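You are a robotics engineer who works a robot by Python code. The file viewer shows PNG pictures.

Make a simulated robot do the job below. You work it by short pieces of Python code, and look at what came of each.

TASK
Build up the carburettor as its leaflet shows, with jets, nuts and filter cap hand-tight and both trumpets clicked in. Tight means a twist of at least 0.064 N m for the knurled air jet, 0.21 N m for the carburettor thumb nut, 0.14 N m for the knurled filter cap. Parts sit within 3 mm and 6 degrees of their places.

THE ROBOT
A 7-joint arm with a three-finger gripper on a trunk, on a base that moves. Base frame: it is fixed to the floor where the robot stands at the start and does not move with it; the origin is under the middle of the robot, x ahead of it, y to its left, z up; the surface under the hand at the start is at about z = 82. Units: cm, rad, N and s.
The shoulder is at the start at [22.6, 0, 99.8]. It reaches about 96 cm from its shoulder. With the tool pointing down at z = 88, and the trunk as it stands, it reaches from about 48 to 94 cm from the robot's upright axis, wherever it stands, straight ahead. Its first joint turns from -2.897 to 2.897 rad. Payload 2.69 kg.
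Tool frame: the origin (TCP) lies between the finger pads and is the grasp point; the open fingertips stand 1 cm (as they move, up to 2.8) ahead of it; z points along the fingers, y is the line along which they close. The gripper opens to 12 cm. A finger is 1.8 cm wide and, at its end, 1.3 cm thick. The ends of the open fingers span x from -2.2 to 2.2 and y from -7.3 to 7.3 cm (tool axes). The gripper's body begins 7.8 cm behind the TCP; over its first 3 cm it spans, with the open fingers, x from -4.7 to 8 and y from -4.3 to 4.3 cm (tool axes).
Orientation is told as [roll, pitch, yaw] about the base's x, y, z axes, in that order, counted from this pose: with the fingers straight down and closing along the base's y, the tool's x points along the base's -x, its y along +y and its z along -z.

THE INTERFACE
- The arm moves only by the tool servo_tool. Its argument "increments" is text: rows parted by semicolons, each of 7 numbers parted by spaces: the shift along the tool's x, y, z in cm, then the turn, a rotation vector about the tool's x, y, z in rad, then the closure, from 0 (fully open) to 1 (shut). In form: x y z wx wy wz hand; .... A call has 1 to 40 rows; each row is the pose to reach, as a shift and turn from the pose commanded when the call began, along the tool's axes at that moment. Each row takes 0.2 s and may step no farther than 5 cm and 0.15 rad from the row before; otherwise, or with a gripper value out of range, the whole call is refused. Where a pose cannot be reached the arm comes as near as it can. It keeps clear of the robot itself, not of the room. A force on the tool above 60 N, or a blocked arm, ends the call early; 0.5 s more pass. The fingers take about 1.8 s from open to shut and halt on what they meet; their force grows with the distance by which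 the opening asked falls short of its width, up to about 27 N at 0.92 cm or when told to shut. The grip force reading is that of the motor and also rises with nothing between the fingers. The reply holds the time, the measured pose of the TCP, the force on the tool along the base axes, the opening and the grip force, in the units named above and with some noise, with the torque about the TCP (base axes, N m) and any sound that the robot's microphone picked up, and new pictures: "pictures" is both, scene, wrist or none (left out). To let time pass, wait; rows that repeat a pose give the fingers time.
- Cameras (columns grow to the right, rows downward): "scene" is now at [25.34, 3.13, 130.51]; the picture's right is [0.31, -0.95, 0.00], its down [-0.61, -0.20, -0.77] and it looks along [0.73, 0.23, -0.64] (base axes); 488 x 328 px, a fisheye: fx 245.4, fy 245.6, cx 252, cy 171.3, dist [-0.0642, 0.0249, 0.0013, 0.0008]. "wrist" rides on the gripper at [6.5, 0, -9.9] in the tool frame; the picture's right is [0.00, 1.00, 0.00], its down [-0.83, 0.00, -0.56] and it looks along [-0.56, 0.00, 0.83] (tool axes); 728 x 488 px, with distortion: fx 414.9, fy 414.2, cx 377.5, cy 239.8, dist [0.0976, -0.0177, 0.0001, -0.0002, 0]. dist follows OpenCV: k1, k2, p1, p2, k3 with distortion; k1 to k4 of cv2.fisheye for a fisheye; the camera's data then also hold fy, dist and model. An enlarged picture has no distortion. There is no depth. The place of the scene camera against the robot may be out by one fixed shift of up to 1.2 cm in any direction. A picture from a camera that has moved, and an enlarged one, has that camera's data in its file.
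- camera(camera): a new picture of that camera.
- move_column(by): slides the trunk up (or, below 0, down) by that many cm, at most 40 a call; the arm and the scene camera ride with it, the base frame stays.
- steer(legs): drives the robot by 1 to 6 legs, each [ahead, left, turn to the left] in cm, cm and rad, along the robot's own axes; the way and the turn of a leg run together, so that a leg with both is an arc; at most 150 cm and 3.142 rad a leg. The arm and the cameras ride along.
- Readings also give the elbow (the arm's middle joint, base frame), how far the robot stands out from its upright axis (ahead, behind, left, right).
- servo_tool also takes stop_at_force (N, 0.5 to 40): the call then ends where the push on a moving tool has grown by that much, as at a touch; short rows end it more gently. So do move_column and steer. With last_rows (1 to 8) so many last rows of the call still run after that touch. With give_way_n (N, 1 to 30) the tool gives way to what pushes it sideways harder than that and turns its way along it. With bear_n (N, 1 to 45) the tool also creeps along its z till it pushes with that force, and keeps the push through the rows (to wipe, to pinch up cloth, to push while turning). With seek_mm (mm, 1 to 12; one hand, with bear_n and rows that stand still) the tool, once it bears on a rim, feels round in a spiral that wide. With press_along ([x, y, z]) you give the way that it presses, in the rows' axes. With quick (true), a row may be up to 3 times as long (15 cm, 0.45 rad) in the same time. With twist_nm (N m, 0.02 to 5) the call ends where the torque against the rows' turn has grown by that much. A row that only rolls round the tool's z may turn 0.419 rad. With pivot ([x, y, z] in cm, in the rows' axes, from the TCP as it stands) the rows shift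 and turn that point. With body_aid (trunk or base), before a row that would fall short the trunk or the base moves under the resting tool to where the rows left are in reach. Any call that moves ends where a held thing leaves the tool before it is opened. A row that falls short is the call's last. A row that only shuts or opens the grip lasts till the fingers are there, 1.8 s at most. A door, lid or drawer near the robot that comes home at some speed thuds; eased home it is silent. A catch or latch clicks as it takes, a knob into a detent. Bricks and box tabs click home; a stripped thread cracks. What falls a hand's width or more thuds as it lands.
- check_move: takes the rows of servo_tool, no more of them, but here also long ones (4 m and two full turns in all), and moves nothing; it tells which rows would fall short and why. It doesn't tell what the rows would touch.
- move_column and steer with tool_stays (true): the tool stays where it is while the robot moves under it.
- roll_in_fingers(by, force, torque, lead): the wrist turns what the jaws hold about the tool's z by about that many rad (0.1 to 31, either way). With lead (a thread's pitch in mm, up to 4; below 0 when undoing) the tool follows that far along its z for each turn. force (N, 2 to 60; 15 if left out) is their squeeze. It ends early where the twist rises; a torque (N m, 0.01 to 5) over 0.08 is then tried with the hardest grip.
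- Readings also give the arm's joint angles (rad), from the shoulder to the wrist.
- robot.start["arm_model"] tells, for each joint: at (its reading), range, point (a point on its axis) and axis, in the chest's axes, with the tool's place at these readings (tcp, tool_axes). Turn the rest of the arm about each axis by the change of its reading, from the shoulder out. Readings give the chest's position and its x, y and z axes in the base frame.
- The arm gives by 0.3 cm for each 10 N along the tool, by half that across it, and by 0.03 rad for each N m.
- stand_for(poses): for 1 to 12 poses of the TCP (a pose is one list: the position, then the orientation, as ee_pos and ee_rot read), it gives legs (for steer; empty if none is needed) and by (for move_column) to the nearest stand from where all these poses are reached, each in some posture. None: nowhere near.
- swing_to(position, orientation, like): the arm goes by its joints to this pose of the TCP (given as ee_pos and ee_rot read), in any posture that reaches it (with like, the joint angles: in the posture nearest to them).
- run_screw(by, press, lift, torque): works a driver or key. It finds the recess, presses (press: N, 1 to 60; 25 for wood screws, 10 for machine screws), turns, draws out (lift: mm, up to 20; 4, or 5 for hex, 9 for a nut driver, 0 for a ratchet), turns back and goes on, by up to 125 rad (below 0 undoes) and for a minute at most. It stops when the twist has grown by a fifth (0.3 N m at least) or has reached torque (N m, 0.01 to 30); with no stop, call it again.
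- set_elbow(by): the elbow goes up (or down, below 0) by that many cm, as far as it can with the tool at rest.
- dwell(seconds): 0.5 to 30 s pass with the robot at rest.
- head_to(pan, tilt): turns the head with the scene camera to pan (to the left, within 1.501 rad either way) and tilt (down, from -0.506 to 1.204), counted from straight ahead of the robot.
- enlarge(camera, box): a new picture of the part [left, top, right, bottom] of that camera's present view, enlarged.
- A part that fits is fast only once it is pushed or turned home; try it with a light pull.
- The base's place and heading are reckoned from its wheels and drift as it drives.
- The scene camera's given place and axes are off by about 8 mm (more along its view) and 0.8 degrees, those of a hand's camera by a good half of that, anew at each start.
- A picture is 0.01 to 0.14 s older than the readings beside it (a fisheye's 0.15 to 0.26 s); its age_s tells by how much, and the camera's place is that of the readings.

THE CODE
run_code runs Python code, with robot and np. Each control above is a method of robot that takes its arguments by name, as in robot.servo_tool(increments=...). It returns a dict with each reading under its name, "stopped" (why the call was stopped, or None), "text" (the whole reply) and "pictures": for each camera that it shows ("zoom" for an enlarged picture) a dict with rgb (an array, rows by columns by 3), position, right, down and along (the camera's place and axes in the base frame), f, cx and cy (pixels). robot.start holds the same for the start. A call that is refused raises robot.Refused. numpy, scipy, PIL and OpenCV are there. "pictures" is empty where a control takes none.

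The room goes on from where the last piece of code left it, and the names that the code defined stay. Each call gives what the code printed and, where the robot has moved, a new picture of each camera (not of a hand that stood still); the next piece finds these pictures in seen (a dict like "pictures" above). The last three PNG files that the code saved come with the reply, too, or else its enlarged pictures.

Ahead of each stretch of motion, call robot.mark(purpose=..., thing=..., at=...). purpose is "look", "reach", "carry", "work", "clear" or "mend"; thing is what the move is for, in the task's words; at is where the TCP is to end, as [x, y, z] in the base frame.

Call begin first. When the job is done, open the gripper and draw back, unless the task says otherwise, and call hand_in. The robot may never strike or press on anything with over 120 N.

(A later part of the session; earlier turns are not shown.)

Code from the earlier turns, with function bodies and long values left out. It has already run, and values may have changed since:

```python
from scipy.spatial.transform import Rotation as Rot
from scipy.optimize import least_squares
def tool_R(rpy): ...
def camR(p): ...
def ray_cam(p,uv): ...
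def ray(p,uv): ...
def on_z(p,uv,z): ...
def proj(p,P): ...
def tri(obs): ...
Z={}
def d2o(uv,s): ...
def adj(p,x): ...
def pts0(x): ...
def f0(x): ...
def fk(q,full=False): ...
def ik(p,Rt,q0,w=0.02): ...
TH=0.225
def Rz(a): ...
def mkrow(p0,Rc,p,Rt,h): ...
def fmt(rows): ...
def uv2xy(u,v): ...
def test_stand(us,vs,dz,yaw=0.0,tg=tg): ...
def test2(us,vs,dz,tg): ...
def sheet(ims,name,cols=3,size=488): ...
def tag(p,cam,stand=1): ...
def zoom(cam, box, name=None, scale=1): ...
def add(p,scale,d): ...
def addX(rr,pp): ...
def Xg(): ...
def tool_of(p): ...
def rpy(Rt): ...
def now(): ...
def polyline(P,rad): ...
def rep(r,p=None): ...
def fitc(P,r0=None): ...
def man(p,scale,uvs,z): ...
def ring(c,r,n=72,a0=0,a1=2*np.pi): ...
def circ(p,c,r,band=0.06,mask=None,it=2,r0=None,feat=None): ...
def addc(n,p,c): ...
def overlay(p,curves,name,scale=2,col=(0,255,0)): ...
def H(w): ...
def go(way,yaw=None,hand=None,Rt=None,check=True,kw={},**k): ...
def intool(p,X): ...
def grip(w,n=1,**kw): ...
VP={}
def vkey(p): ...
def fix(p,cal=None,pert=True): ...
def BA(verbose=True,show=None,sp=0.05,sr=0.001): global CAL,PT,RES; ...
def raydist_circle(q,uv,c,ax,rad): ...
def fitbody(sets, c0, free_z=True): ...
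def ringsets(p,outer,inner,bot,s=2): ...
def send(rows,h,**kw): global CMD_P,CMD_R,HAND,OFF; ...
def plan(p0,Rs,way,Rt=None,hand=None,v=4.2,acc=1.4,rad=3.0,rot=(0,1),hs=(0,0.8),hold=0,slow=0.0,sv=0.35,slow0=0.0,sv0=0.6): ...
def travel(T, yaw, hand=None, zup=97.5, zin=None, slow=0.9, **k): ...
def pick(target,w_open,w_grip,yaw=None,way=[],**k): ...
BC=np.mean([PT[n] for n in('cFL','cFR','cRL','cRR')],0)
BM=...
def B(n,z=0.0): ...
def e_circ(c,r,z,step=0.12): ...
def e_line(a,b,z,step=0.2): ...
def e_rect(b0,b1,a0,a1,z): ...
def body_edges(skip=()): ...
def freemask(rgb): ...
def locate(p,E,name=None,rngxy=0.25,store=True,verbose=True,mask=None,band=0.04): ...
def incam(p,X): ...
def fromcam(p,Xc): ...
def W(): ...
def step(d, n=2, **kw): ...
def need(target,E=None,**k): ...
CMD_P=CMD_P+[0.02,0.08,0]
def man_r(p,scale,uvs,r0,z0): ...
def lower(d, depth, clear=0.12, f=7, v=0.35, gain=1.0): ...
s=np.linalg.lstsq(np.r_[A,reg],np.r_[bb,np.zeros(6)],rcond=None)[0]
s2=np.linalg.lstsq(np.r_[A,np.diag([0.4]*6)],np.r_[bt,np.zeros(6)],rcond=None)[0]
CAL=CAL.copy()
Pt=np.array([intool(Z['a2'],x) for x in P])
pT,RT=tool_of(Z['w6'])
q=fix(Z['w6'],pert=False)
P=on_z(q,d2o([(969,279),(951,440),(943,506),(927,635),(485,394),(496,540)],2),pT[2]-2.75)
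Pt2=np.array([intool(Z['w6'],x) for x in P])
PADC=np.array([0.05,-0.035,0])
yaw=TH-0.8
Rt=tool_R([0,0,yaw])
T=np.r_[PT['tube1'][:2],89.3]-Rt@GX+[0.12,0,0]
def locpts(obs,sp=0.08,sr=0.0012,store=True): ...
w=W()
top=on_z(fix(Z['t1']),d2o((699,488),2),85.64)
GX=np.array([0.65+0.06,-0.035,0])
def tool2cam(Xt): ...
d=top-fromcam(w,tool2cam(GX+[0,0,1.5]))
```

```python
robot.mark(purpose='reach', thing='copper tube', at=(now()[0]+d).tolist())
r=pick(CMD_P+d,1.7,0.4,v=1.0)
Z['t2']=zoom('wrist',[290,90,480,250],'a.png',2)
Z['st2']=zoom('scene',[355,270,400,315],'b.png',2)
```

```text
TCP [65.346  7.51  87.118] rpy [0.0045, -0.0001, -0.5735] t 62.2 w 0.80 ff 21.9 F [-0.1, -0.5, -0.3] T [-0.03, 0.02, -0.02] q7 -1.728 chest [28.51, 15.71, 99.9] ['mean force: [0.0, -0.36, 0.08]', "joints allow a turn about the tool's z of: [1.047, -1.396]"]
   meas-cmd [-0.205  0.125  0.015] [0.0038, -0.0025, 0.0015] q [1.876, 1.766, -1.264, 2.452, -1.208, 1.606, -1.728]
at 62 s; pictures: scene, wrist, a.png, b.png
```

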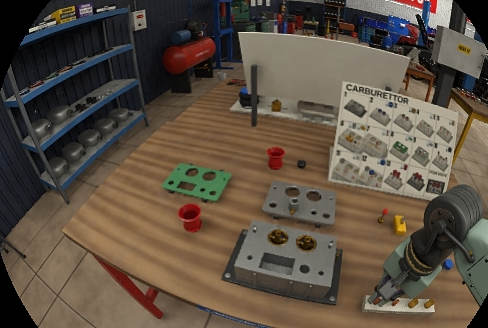

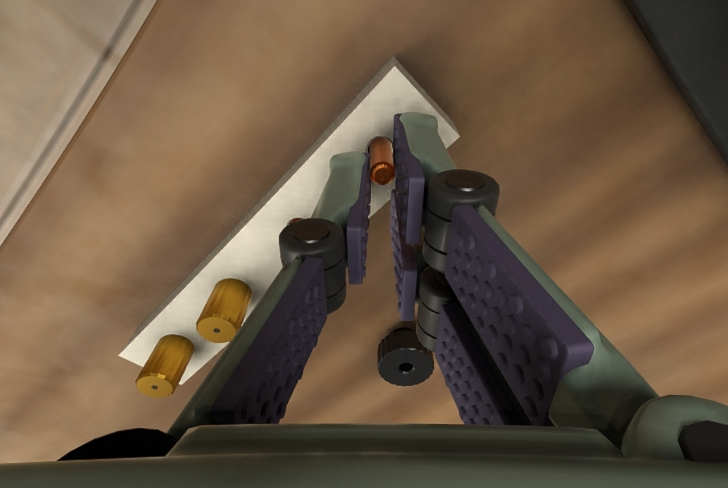

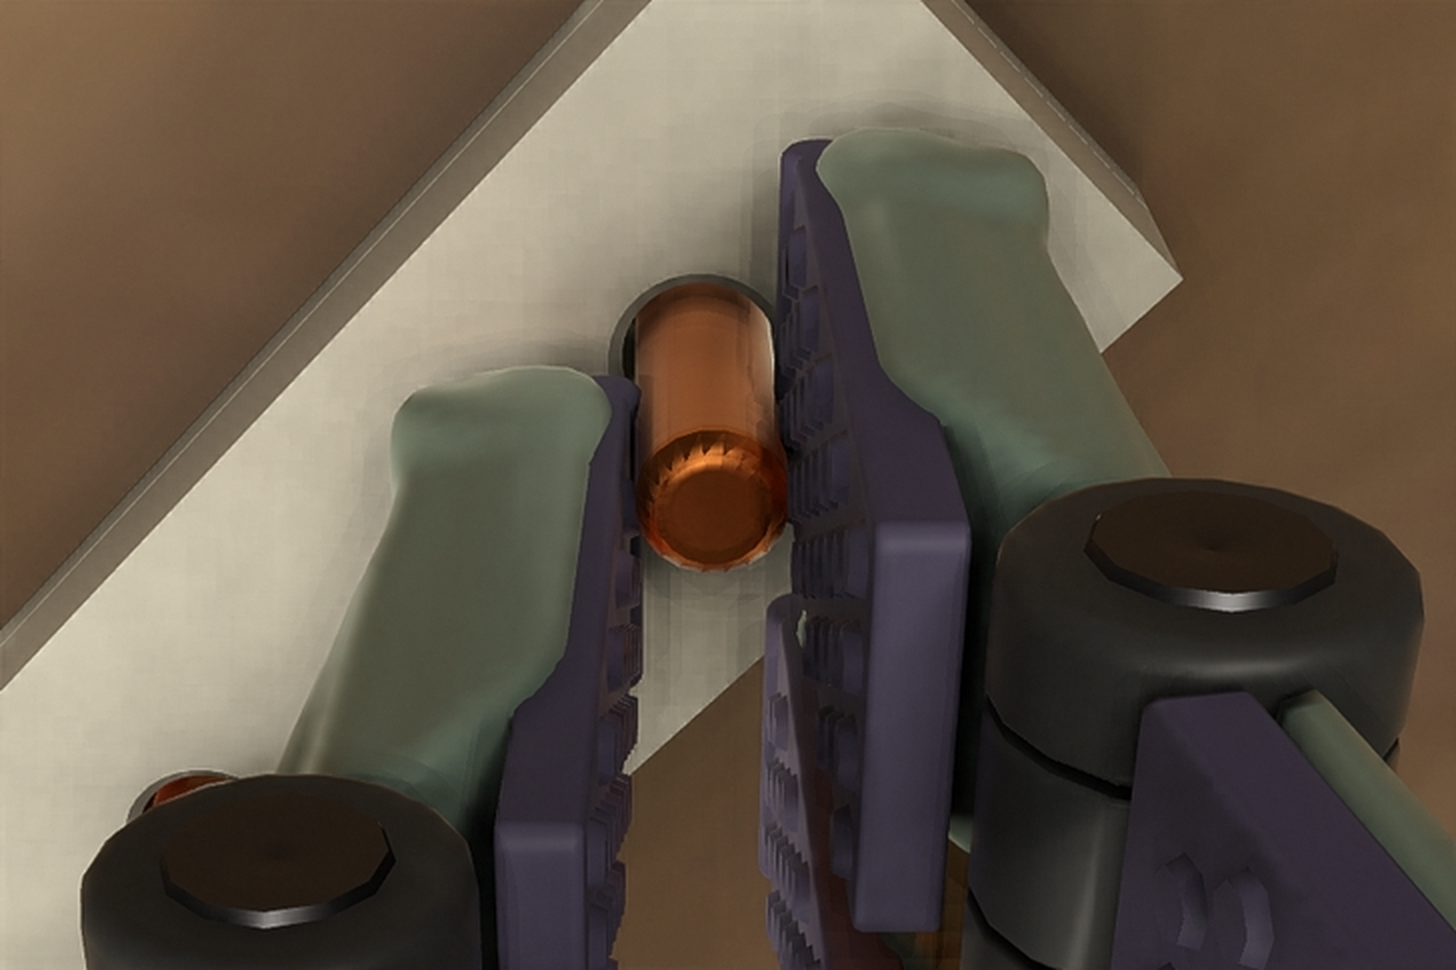

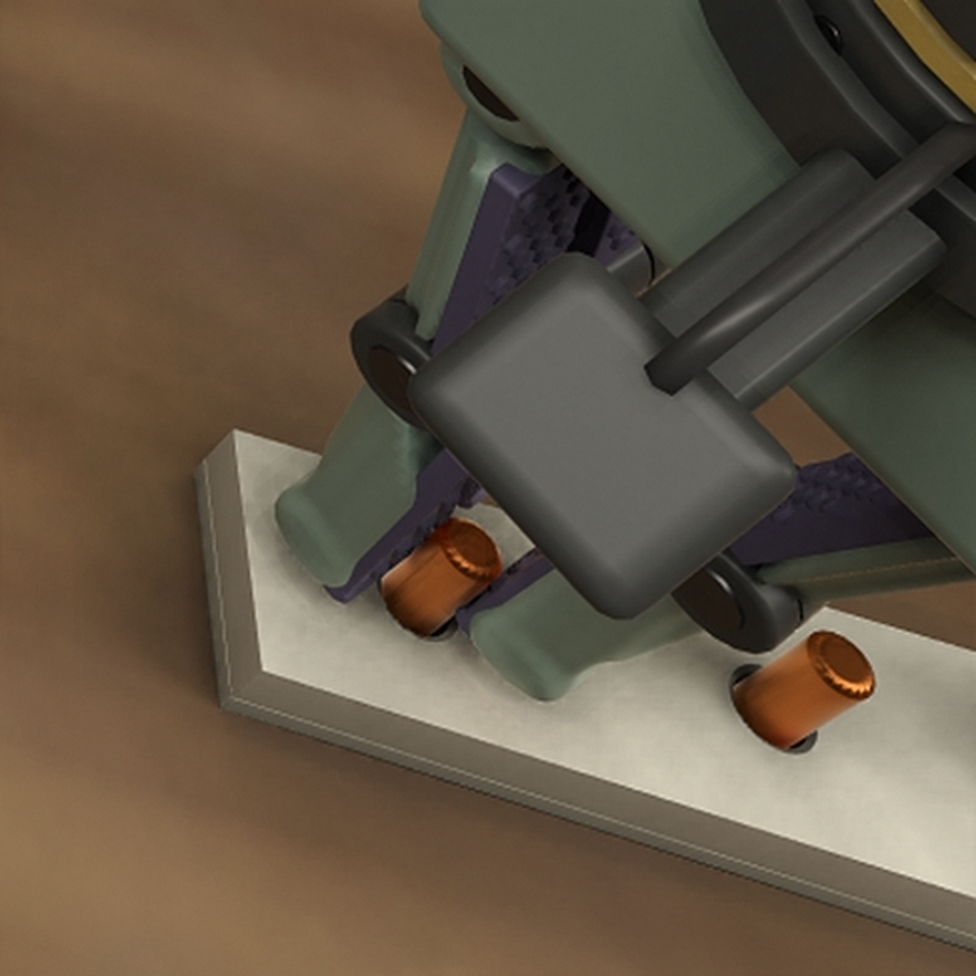

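```python
w=W(); VP[vkey(w)]=np.r_[0.055+0.05,-0.049-0.06,0.02,0,0,0]
top=on_z(fix(Z['t2']),d2o((712,510),2),85.64); TOPC=incam(Z['t2'],top); AXC=camR(fix(Z['t2'])).T@np.array([0,0,-1.])
def cam2tool(Xc):
    p=W(); a,b=tool_of(p); q=fix(p,pert=False); return b.T@(q['position']+camR(q)@Xc-a)
print(top,cam2tool(TOPC)); HC=TOPC+3.4*AXC
OFF0=np.array([-0.12,-0.03,0.0])
yaw=TH-0.8; T=B('wellR',0.8)-tool_R([0,0,yaw])@cam2tool(HC)
robot.mark(purpose='carry', thing='copper tube', at=T.tolist())
r=travel(T,yaw,zup=97,zin=97,slow0=1.5,sv0=0.7,rad=2)
EB=body_edges(skip=('boreL','boreR'))
d=need(B('wellR'))
Z['t3']=zoom('wrist',[290,70,480,230],'a.png',2)
Z['st3']=zoom('scene',[300,235,350,285],'b.png',2)
```

```text
[64.785  7.792 85.64 ] [ 0.772 -0.039  1.497]
TCP [64.821 21.11  94.599] rpy [-0.0012, 0.0012, -0.5716] t 65.2 w 0.80 ff 22.0 F [-0.2, 0.8, 0.0] T [0.01, 0.01, -0.01] q7 -1.271 chest [28.51, 15.74, 99.7] ["joints allow a turn about the tool's z of: [0.175, -1.92]"]
   meas-cmd [ 0.018  0.063 -0.016] [-0.0003, 0.0017, 0.0034] q [1.459, 1.899, -1.031, 2.41, -0.951, 1.655, -1.271]
locate [-0.048 -0.112 -0.038] [0.0005, -0.0003, 0.0001] n {'wellR': 22, 'pump': 96, 'ch': 42, 'out': 80} med px 0.12
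need [-0.086  0.014 -0.747]
at 65 s; pictures: scene, wrist, a.png, b.png
```

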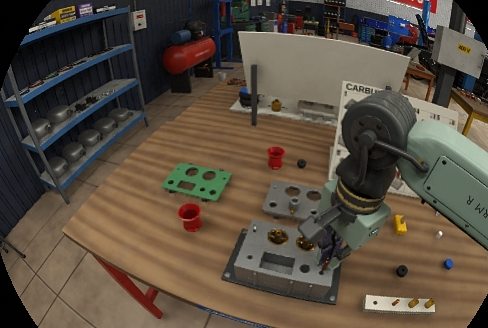

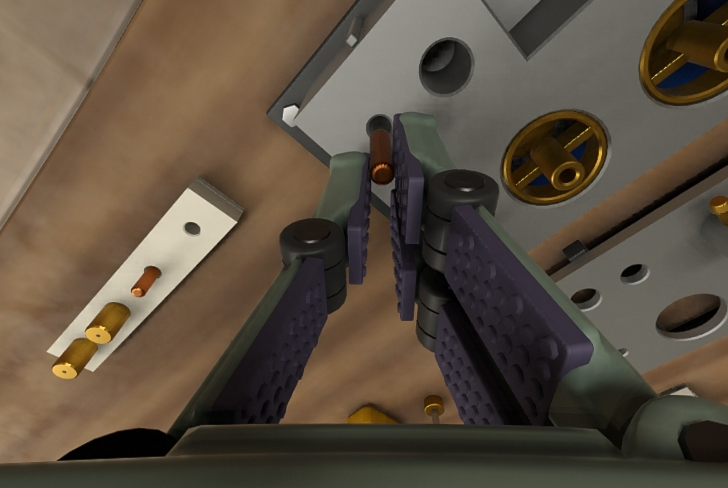

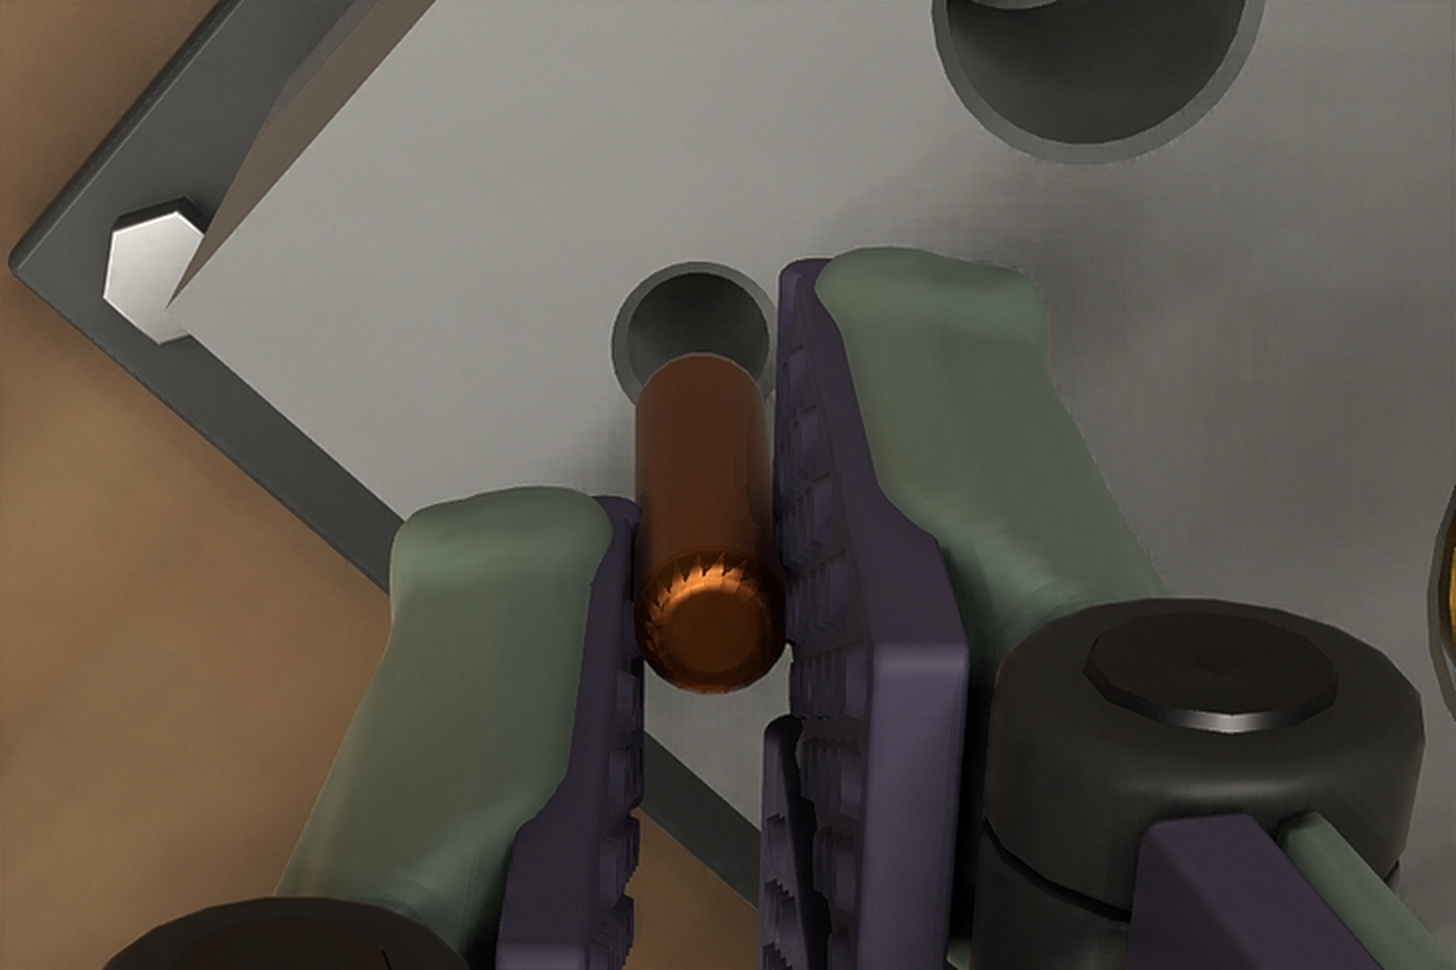

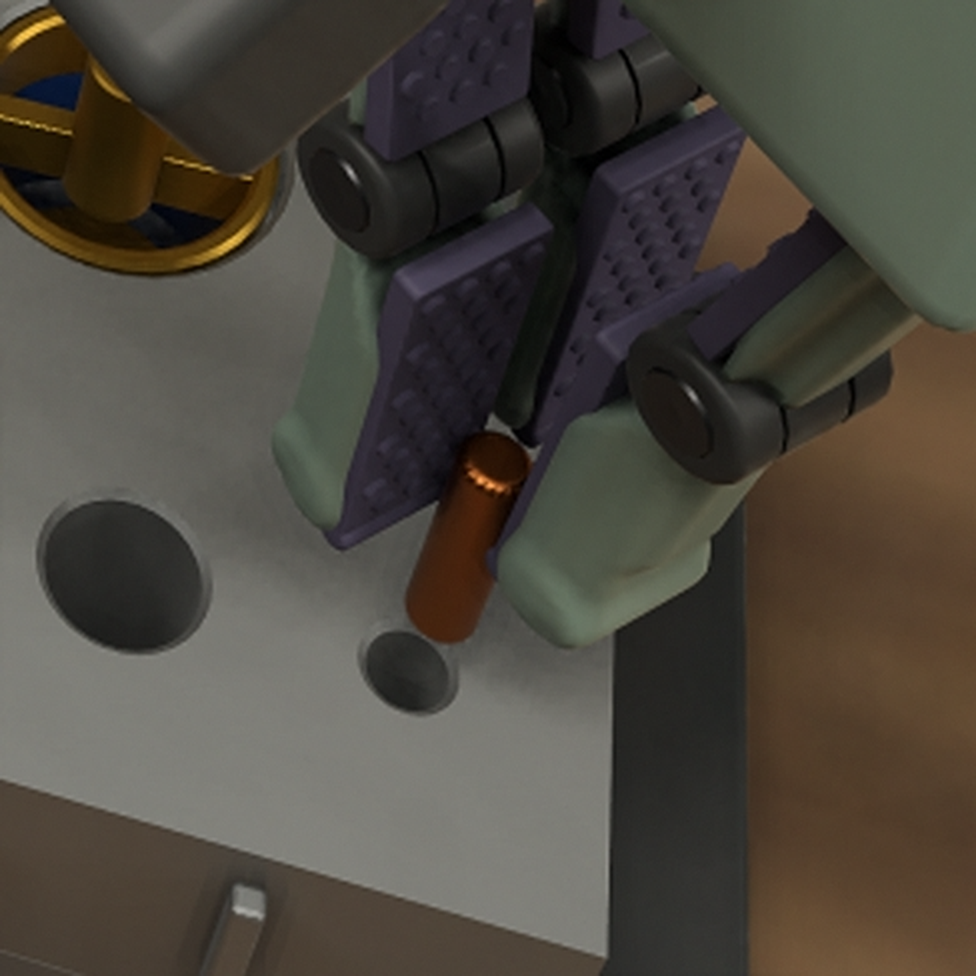

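```python
def scene_reg(p,scale,d):
    # shift the scene picture's principal point so that known body points fit
    q=fix(p); e=np.mean([d2o(uv,scale)-proj(q,X) for X,uv in d],0); q['cx']=q['cx']+e[0]; q['cy']=q['cy']+e[1]; print('scene shift px',e); return q
qs=scene_reg(Z['st3'],2,[(B('wellR'),(408,668)),(B('pump'),(124,571))]); qw=fix(Z['t3'])
print('top',tri([(qs,d2o((497,459),2)),(qw,d2o((710,631),2))]),fromcam(Z['t3'],TOPC))
print('bot',tri([(qs,d2o((441,608),2)),(qw,d2o((701,416),2))]),B('wellR'))
for L_ in (2.4,2.6,2.8,3.0):
    c=fromcam(Z['t3'],TOPC+(L_-0.1)*AXC); uv=(proj(qw,ring(c,0.4))+.5)*2-.5; us=(proj(qs,ring(c,0.4))+.5)*2-.5; print(L_,c,uv[uv[:,1].argmin()],us[us[:,1].argmax()],us[us[:,0].argmin()])
```

```text
scene shift px [0.127 0.54 ]
top (array([64.028, 21.396, 93.356]), array([0.06, 0.06])) [64.104 21.388 93.065]
bot (array([64.042, 21.363, 90.234]), array([0.06, 0.06])) [64.005 21.39  88.917]
2.4 [64.095 21.38  90.765] [705.523 397.129] [455.533 615.462] [407.14  571.291]
2.6 [64.094 21.379 90.565] [704.916 385.207] [451.827 624.607] [403.626 580.487]
2.8 [64.094 21.379 90.365] [704.322 373.551] [448.144 633.692] [400.134 589.624]
3.0 [64.093 21.378 90.165] [703.741 362.151] [444.486 642.718] [396.665 598.703]
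at 65 s; pictures: none, as the robot has not moved
```

```python
HC=TOPC+3.07*AXC+(tool2cam([0.027,0,0])-tool2cam([0,0,0])); HC_tube=HC.copy(); TOPC_tube=TOPC.copy()
d=B('wellR')-fromcam(W(),HC); print(d)
robot.mark(purpose='carry', thing='copper tube', at=(now()[0]+d-[0,0,1.5]).tolist())
def lower(d,depth,clear=0.12,f=7,v=0.45,gain=1.0):
    l=np.array([d[0]*gain,d[1]*gain,0])
    return go([CMD_P+l+[0,0,min(d[2]*0.5,-0.02)],CMD_P+l+[0,0,d[2]-depth]],v=v,acc=0.35,rad=0.03,slow0=abs(d[2])+0.15,sv0=0.3 if abs(d[2])>0.5 else 0.2,kw=dict(stop_at_force=f))
r=lower(d,1.5,f=5)
d=need(B('wellR'))
if not r['stopped']:
    robot.mark(purpose='clear', thing='copper tube', at=now()[0].tolist())
    r=grip(2.0,2)
Z['t4']=zoom('wrist',[290,70,480,230],'a.png',2)
Z['st4']=zoom('scene',[300,235,350,285],'b.png',2)
```

```text
[-0.064 -0.001 -1.077]
TCP [64.658 21.043 91.953] rpy [0.0, 0.002, -0.5753] t 67.3 w 0.80 ff 22.0 F [0.4, -0.6, 0.4] T [0.0, 0.01, 0.0] q7 -1.257 chest [28.5, 15.75, 99.7] ["joints allow a turn about the tool's z of: [0.349, -1.92]"]
   meas-cmd [-0.081 -0.002 -0.084] [0.0011, 0.0017, -0.0003] q [1.459, 1.873, -1.094, 2.454, -1.012, 1.618, -1.257]
locate [ 0.047 -0.106  0.047] [-0.0004, -0.0002, 0.0034] n {'wellR': 14, 'pump': 88, 'ch': 52, 'out': 72} med px 0.14
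need [-0.005  0.047  1.481]
TCP [64.658 21.043 91.953] rpy [0.0001, 0.002, -0.5754] t 68.0 w 2.02 ff 0.0 F [0.3, 0.4, -0.5] T [-0.01, 0.0, 0.01] q7 -1.257 chest [28.49, 15.74, 99.7] ['mean force: [0.04, 0.13, 0.0]', "joints allow a turn about the tool's z of: [0.349, -1.92]"]
   meas-cmd [-0.081 -0.002 -0.084] [0.0012, 0.0017, -0.0004] q [1.459, 1.873, -1.094, 2.454, -1.012, 1.618, -1.257]
at 68 s; pictures: scene, wrist, a.png, b.png
```

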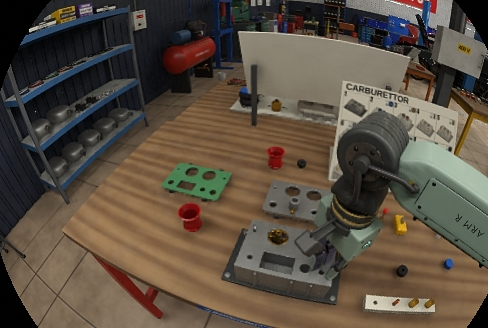

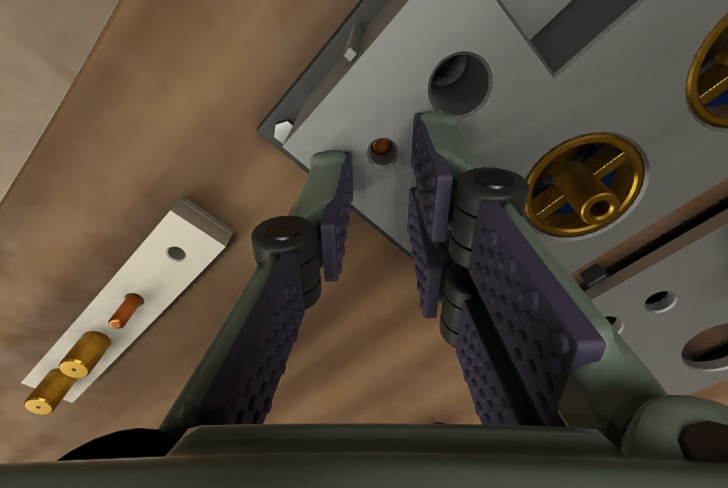

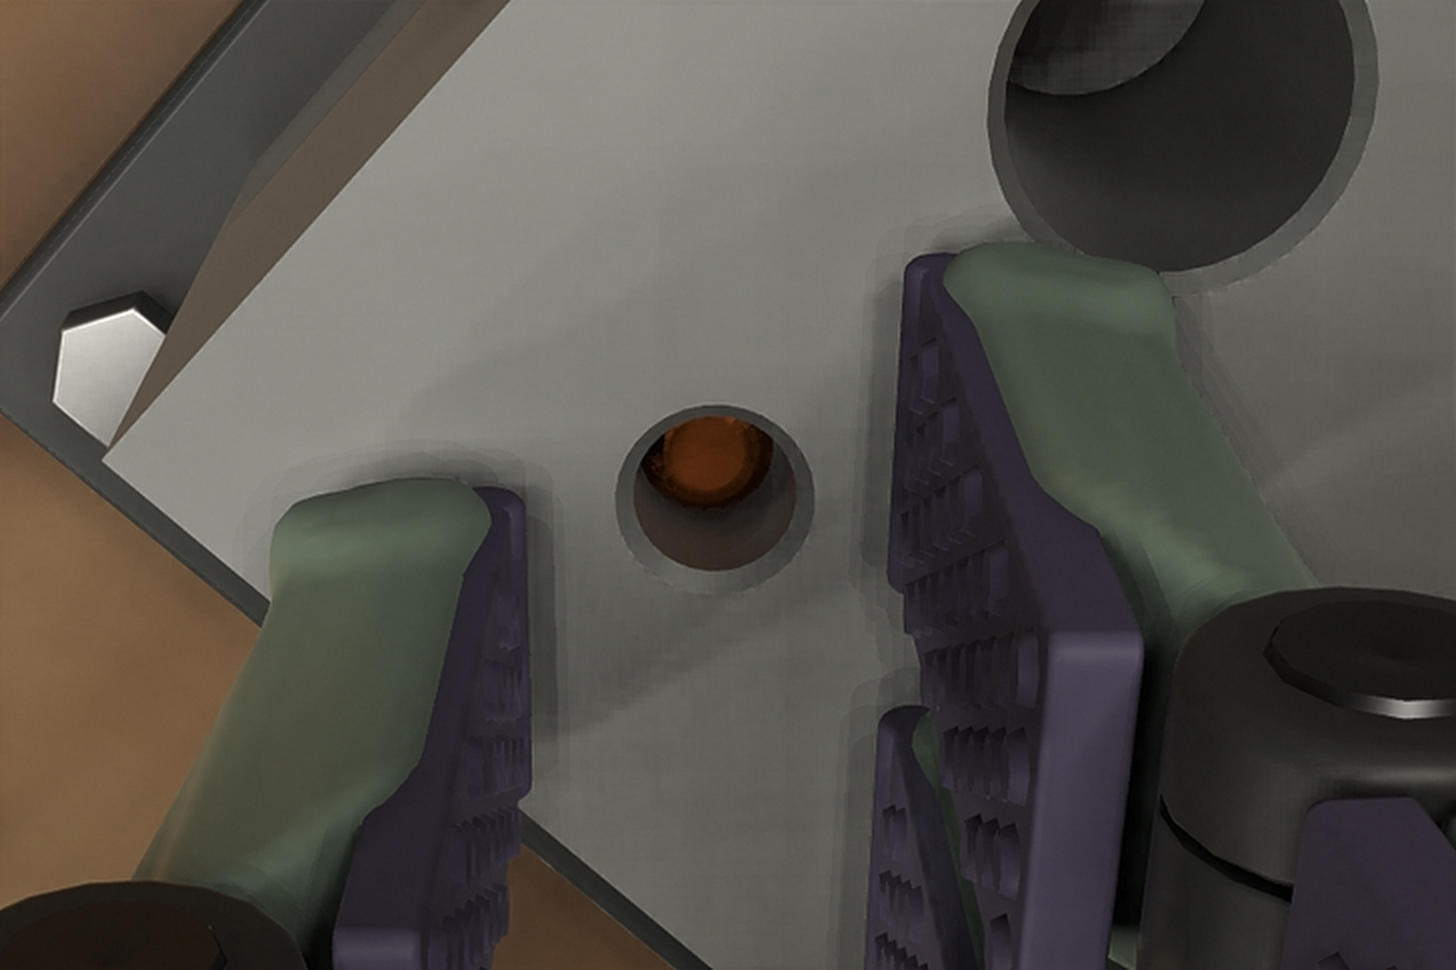

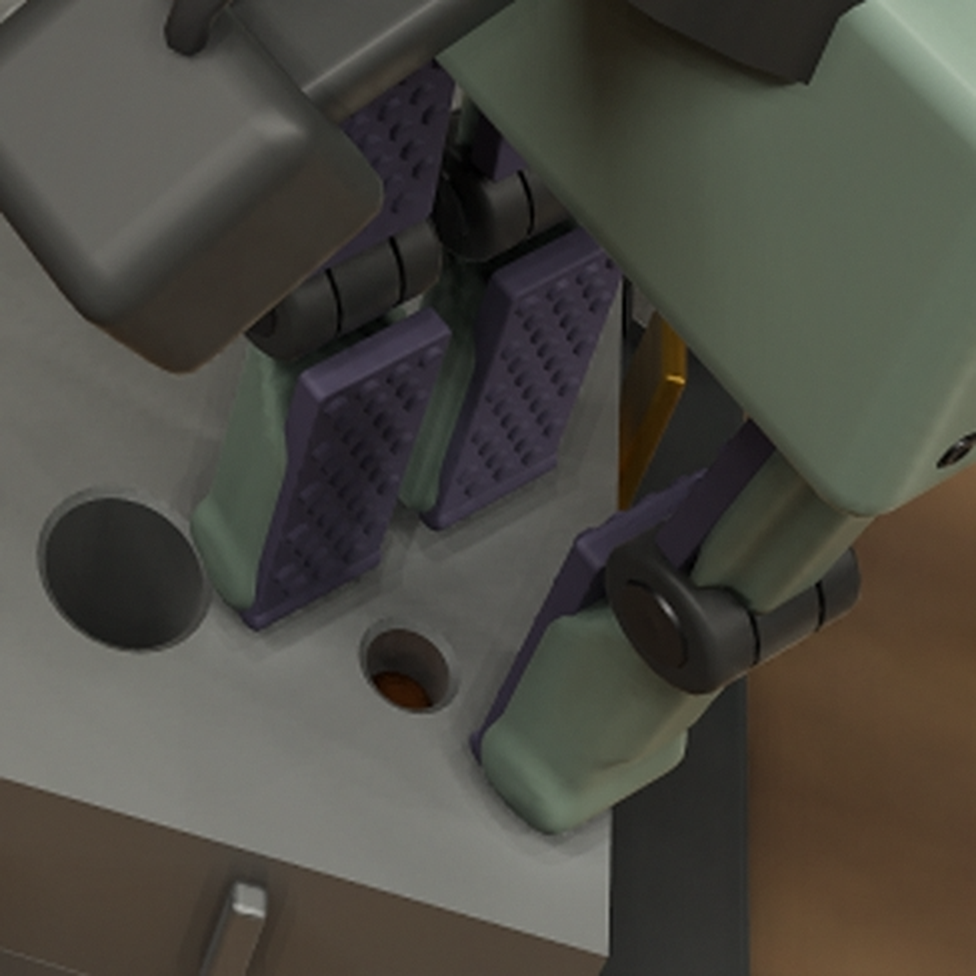

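```python
yaw=TH-0.8; Rt=tool_R([0,0,yaw]); T=np.r_[PT['tube2'][:2],89.0]-Rt@GX+[-0.03,-0.05,0]
robot.mark(purpose='reach', thing='copper tube', at=T.tolist())
r=travel(T,yaw,H(2.0),zup=94.3,zin=93.5,rad=2)
Z['t5']=zoom('wrist',[290,70,480,230],'a.png',2)
```

```text
TCP [66.424  3.014 88.916] rpy [-0.0005, 0.0016, -0.5739] t 70.7 w 2.02 ff 0.1 F [-0.2, 0.5, 0.2] T [-0.02, -0.01, 0.03] q7 -1.878 chest [28.43, 15.74, 99.78] ["joints allow a turn about the tool's z of: [0.873, -1.222]"]
   meas-cmd [-0.124 -0.026 -0.084] [0.0004, 0.0016, 0.0011] q [1.937, 1.772, -1.241, 2.347, -1.194, 1.658, -1.878]
at 71 s; pictures: scene, wrist, a.png
```

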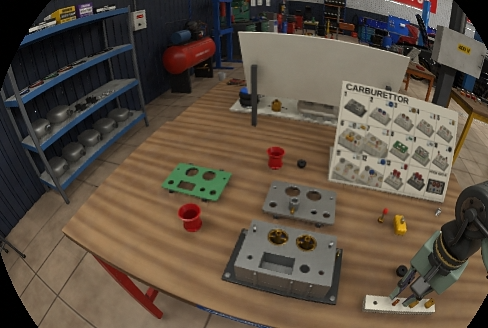

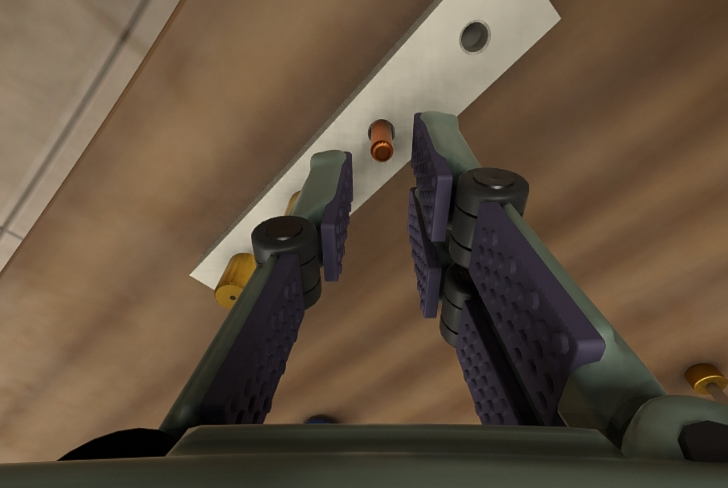

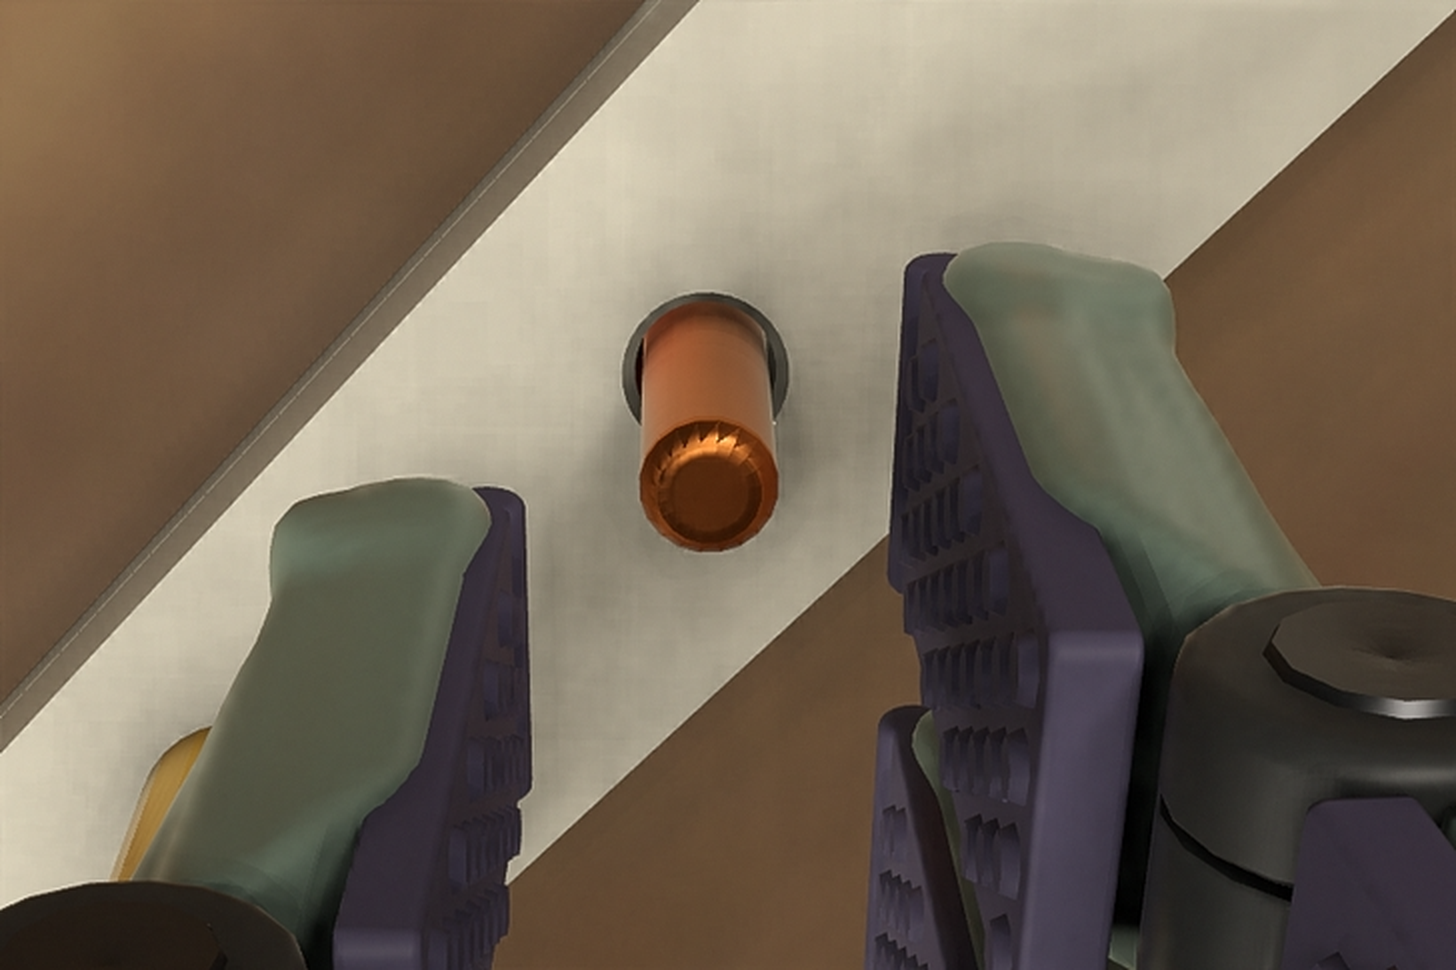

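```python
w=W()
locpts([(w,(189.7,275),PT['rackFR']),(w,(560.7,17.3),PT['rackRL']),(w,(232.3,297.5),PT['jet2']),(Z['t5'],d2o((710,494),2),PT['tube2'])])
top=on_z(fix(Z['t5']),d2o((710,494),2),85.64); d=top-fromcam(w,tool2cam(GX+[0.02,0,1.5])); print(d)
robot.mark(purpose='reach', thing='copper tube', at=(now()[0]+d).tolist())
r=pick(CMD_P+d,1.7,0.4,v=1.0)
Z['t6']=zoom('wrist',[290,90,480,250],'a.png',2)
```

```text
locpts [ 0.126 -0.029  0.051] [-0.0004, -0.0003, -0.0001] res cm [-0.01  0.01 -0.    0.03  0.01  0.01  0.01 -0.05]
[-0.031  0.034 -1.832]
TCP [66.409  3.089 87.092] rpy [-0.0001, 0.0022, -0.5743] t 72.6 w 0.75 ff 9.7 F [0.1, 1.2, 0.0] T [0.02, -0.04, 0.03] q7 -1.871 chest [28.43, 15.74, 99.78] ['mean force: [-0.04, -0.47, -0.29]', "joints allow a turn about the tool's z of: [1.222, -1.222]"]
   meas-cmd [-0.108  0.015 -0.076] [0.0012, 0.0019, 0.0007] q [1.937, 1.749, -1.286, 2.37, -1.239, 1.637, -1.871]
at 73 s; pictures: scene, wrist, a.png
```

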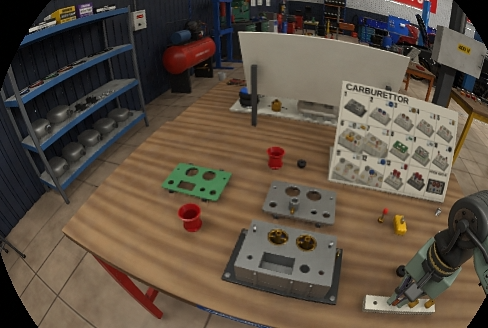

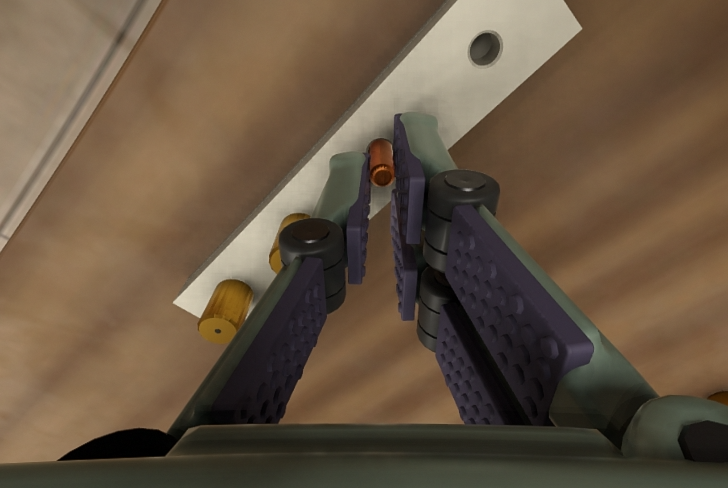

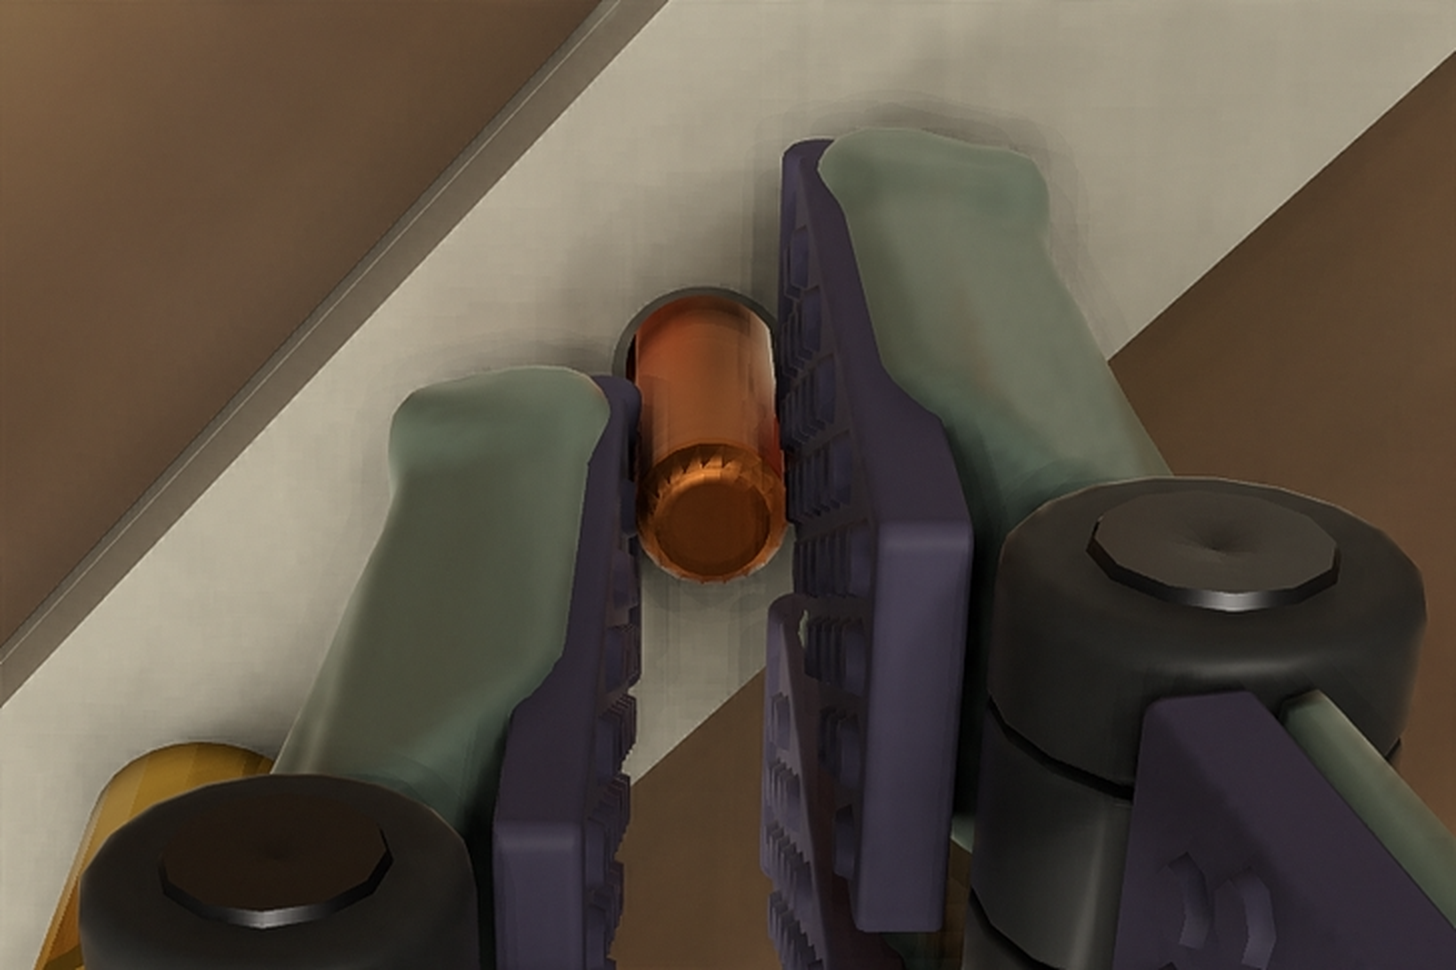

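```python
dd=incam(Z['t6'],on_z(fix(Z['t6']),d2o((712,522),2),fromcam(Z['t6'],TOPC_tube)[2]))-TOPC_tube; HC=HC_tube+dd; print(cam2tool(HC))
T=B('wellL',0.6)-tool_R([0,0,yaw])@cam2tool(HC)+[-0.03,0,0]
robot.mark(purpose='carry', thing='copper tube', at=T.tolist())
r=travel(T,yaw,zup=97,zin=97,slow0=1.5,sv0=0.7,rad=2)
d=need(B('wellL'))
Z['t7']=zoom('wrist',[290,70,480,230],'a.png',2)
c=circ(Z['t7'],B('wellL'),0.555,band=0.05,mask=lambda u,v: v<185); print(c,B('wellL'))
uv=(proj(fix(Z['t7']),ring(fromcam(W(),HC)+[0,0,0.1],0.4))+.5)*2-.5; print('pred near edge',uv[uv[:,1].argmin()])
```

```text
[ 0.733 -0.052  4.567]
TCP [61.499 34.35  94.   ] rpy [-0.0009, 0.0026, -0.5751] t 76.3 w 0.75 ff 9.9 F [0.5, 0.2, 0.9] T [-0.02, 0.0, -0.03] q7 -0.819 chest [28.44, 15.74, 99.74] ["joints allow a turn about the tool's z of: [3.84, -2.443]"]
   meas-cmd [-0.081  0.056 -0.085] [0.0006, 0.0026, -0.0001] q [0.955, 1.941, -1.094, 2.374, -0.976, 1.606, -0.819]
locate [ 0.077 -0.061  0.081] [-0.0013, -0.0, 0.0015] n {'wellR': 47, 'wellL': 20, 'pump': 78, 'ch': 84, 'out': 235} med px 0.12
need [-0.078 -0.016 -0.602]
(array([60.884, 34.625, 88.917]), np.float64(0.5557841797779988), np.float64(0.0017187497565596122), 40) [60.847 34.619 88.917]
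pred near edge [703.388 364.682]
at 76 s; pictures: scene, wrist, a.png
```

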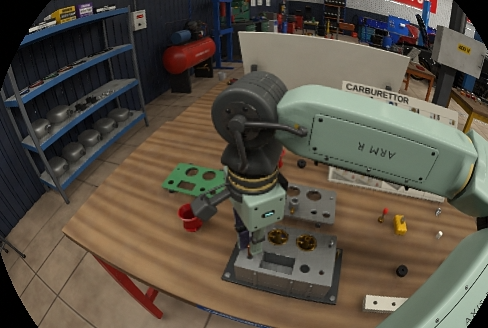

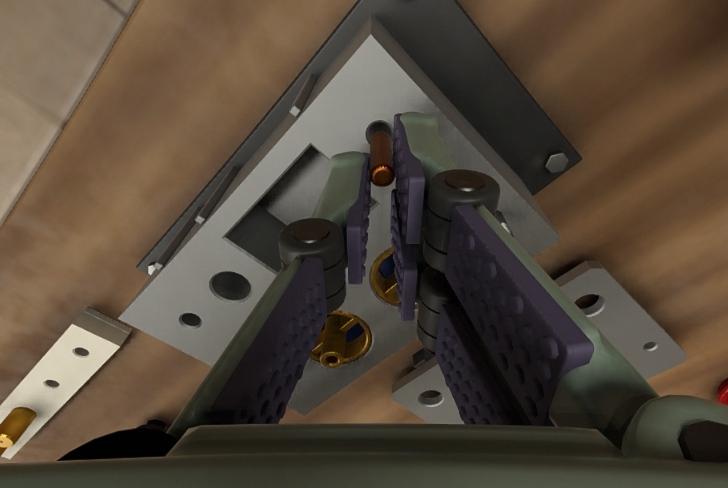

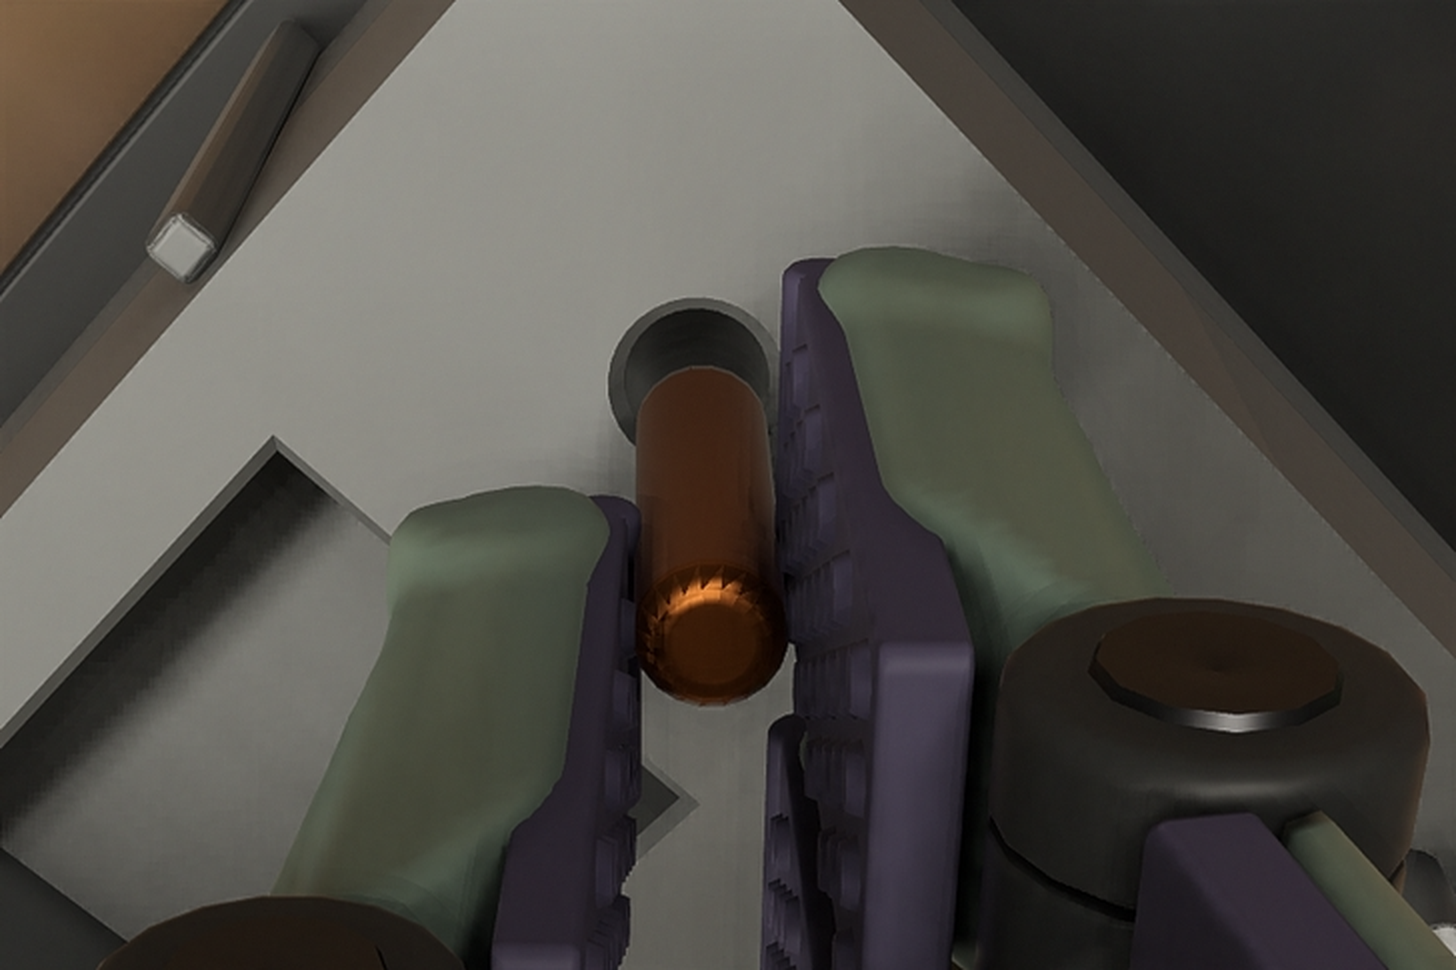

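```python
BM['wellL']=(-3.24,6.8); EB=body_edges(skip=('boreL','boreR'))
d=B('wellL')-fromcam(W(),HC); print(d)
robot.mark(purpose='carry', thing='copper tube', at=(now()[0]+d-[0,0,1.5]).tolist())
r=lower(d,1.5,f=5)
d=need(B('wellL'))
if not r['stopped']:
    robot.mark(purpose='clear', thing='copper tube', at=now()[0].tolist())
    r=grip(2.0,2)
Z['t8']=zoom('wrist',[290,70,480,230],'a.png',1)
```

```text
[-0.049 -0.009 -0.602]
TCP [61.589 34.249 92.041] rpy [-0.0016, 0.0008, -0.5726] t 78.1 w 0.75 ff 9.7 F [-0.3, -0.8, -0.3] T [0.0, -0.07, -0.01] q7 -0.806 chest [28.43, 15.74, 99.74] ["joints allow a turn about the tool's z of: [3.84, -2.443]"]
   meas-cmd [ 0.057 -0.037  0.059] [-0.0009, 0.0015, 0.0024] q [0.951, 1.923, -1.143, 2.405, -1.023, 1.574, -0.806]
locate [ 0.006  0.041 -0.022] [-0.0003, 0.0018, -0.0009] n {'wellR': 45, 'wellL': 15, 'pump': 82, 'ch': 90, 'out': 207} med px 0.14
need [-0.037 -0.004  1.473]
TCP [61.59  34.25  92.021] rpy [-0.0014, 0.0008, -0.5726] t 79.1 w 1.93 ff 0.0 F [0.6, -0.5, -1.2] T [0.01, -0.02, 0.04] q7 -0.806 chest [28.43, 15.74, 99.74] ['mean force: [-0.01, 0.21, 0.08]', "joints allow a turn about the tool's z of: [3.84, -2.443]"]
   meas-cmd [ 0.058 -0.035  0.039] [-0.0007, 0.0014, 0.0024] q [0.951, 1.923, -1.145, 2.407, -1.023, 1.573, -0.806]
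at 79 s; pictures: scene, wrist, a.png
```

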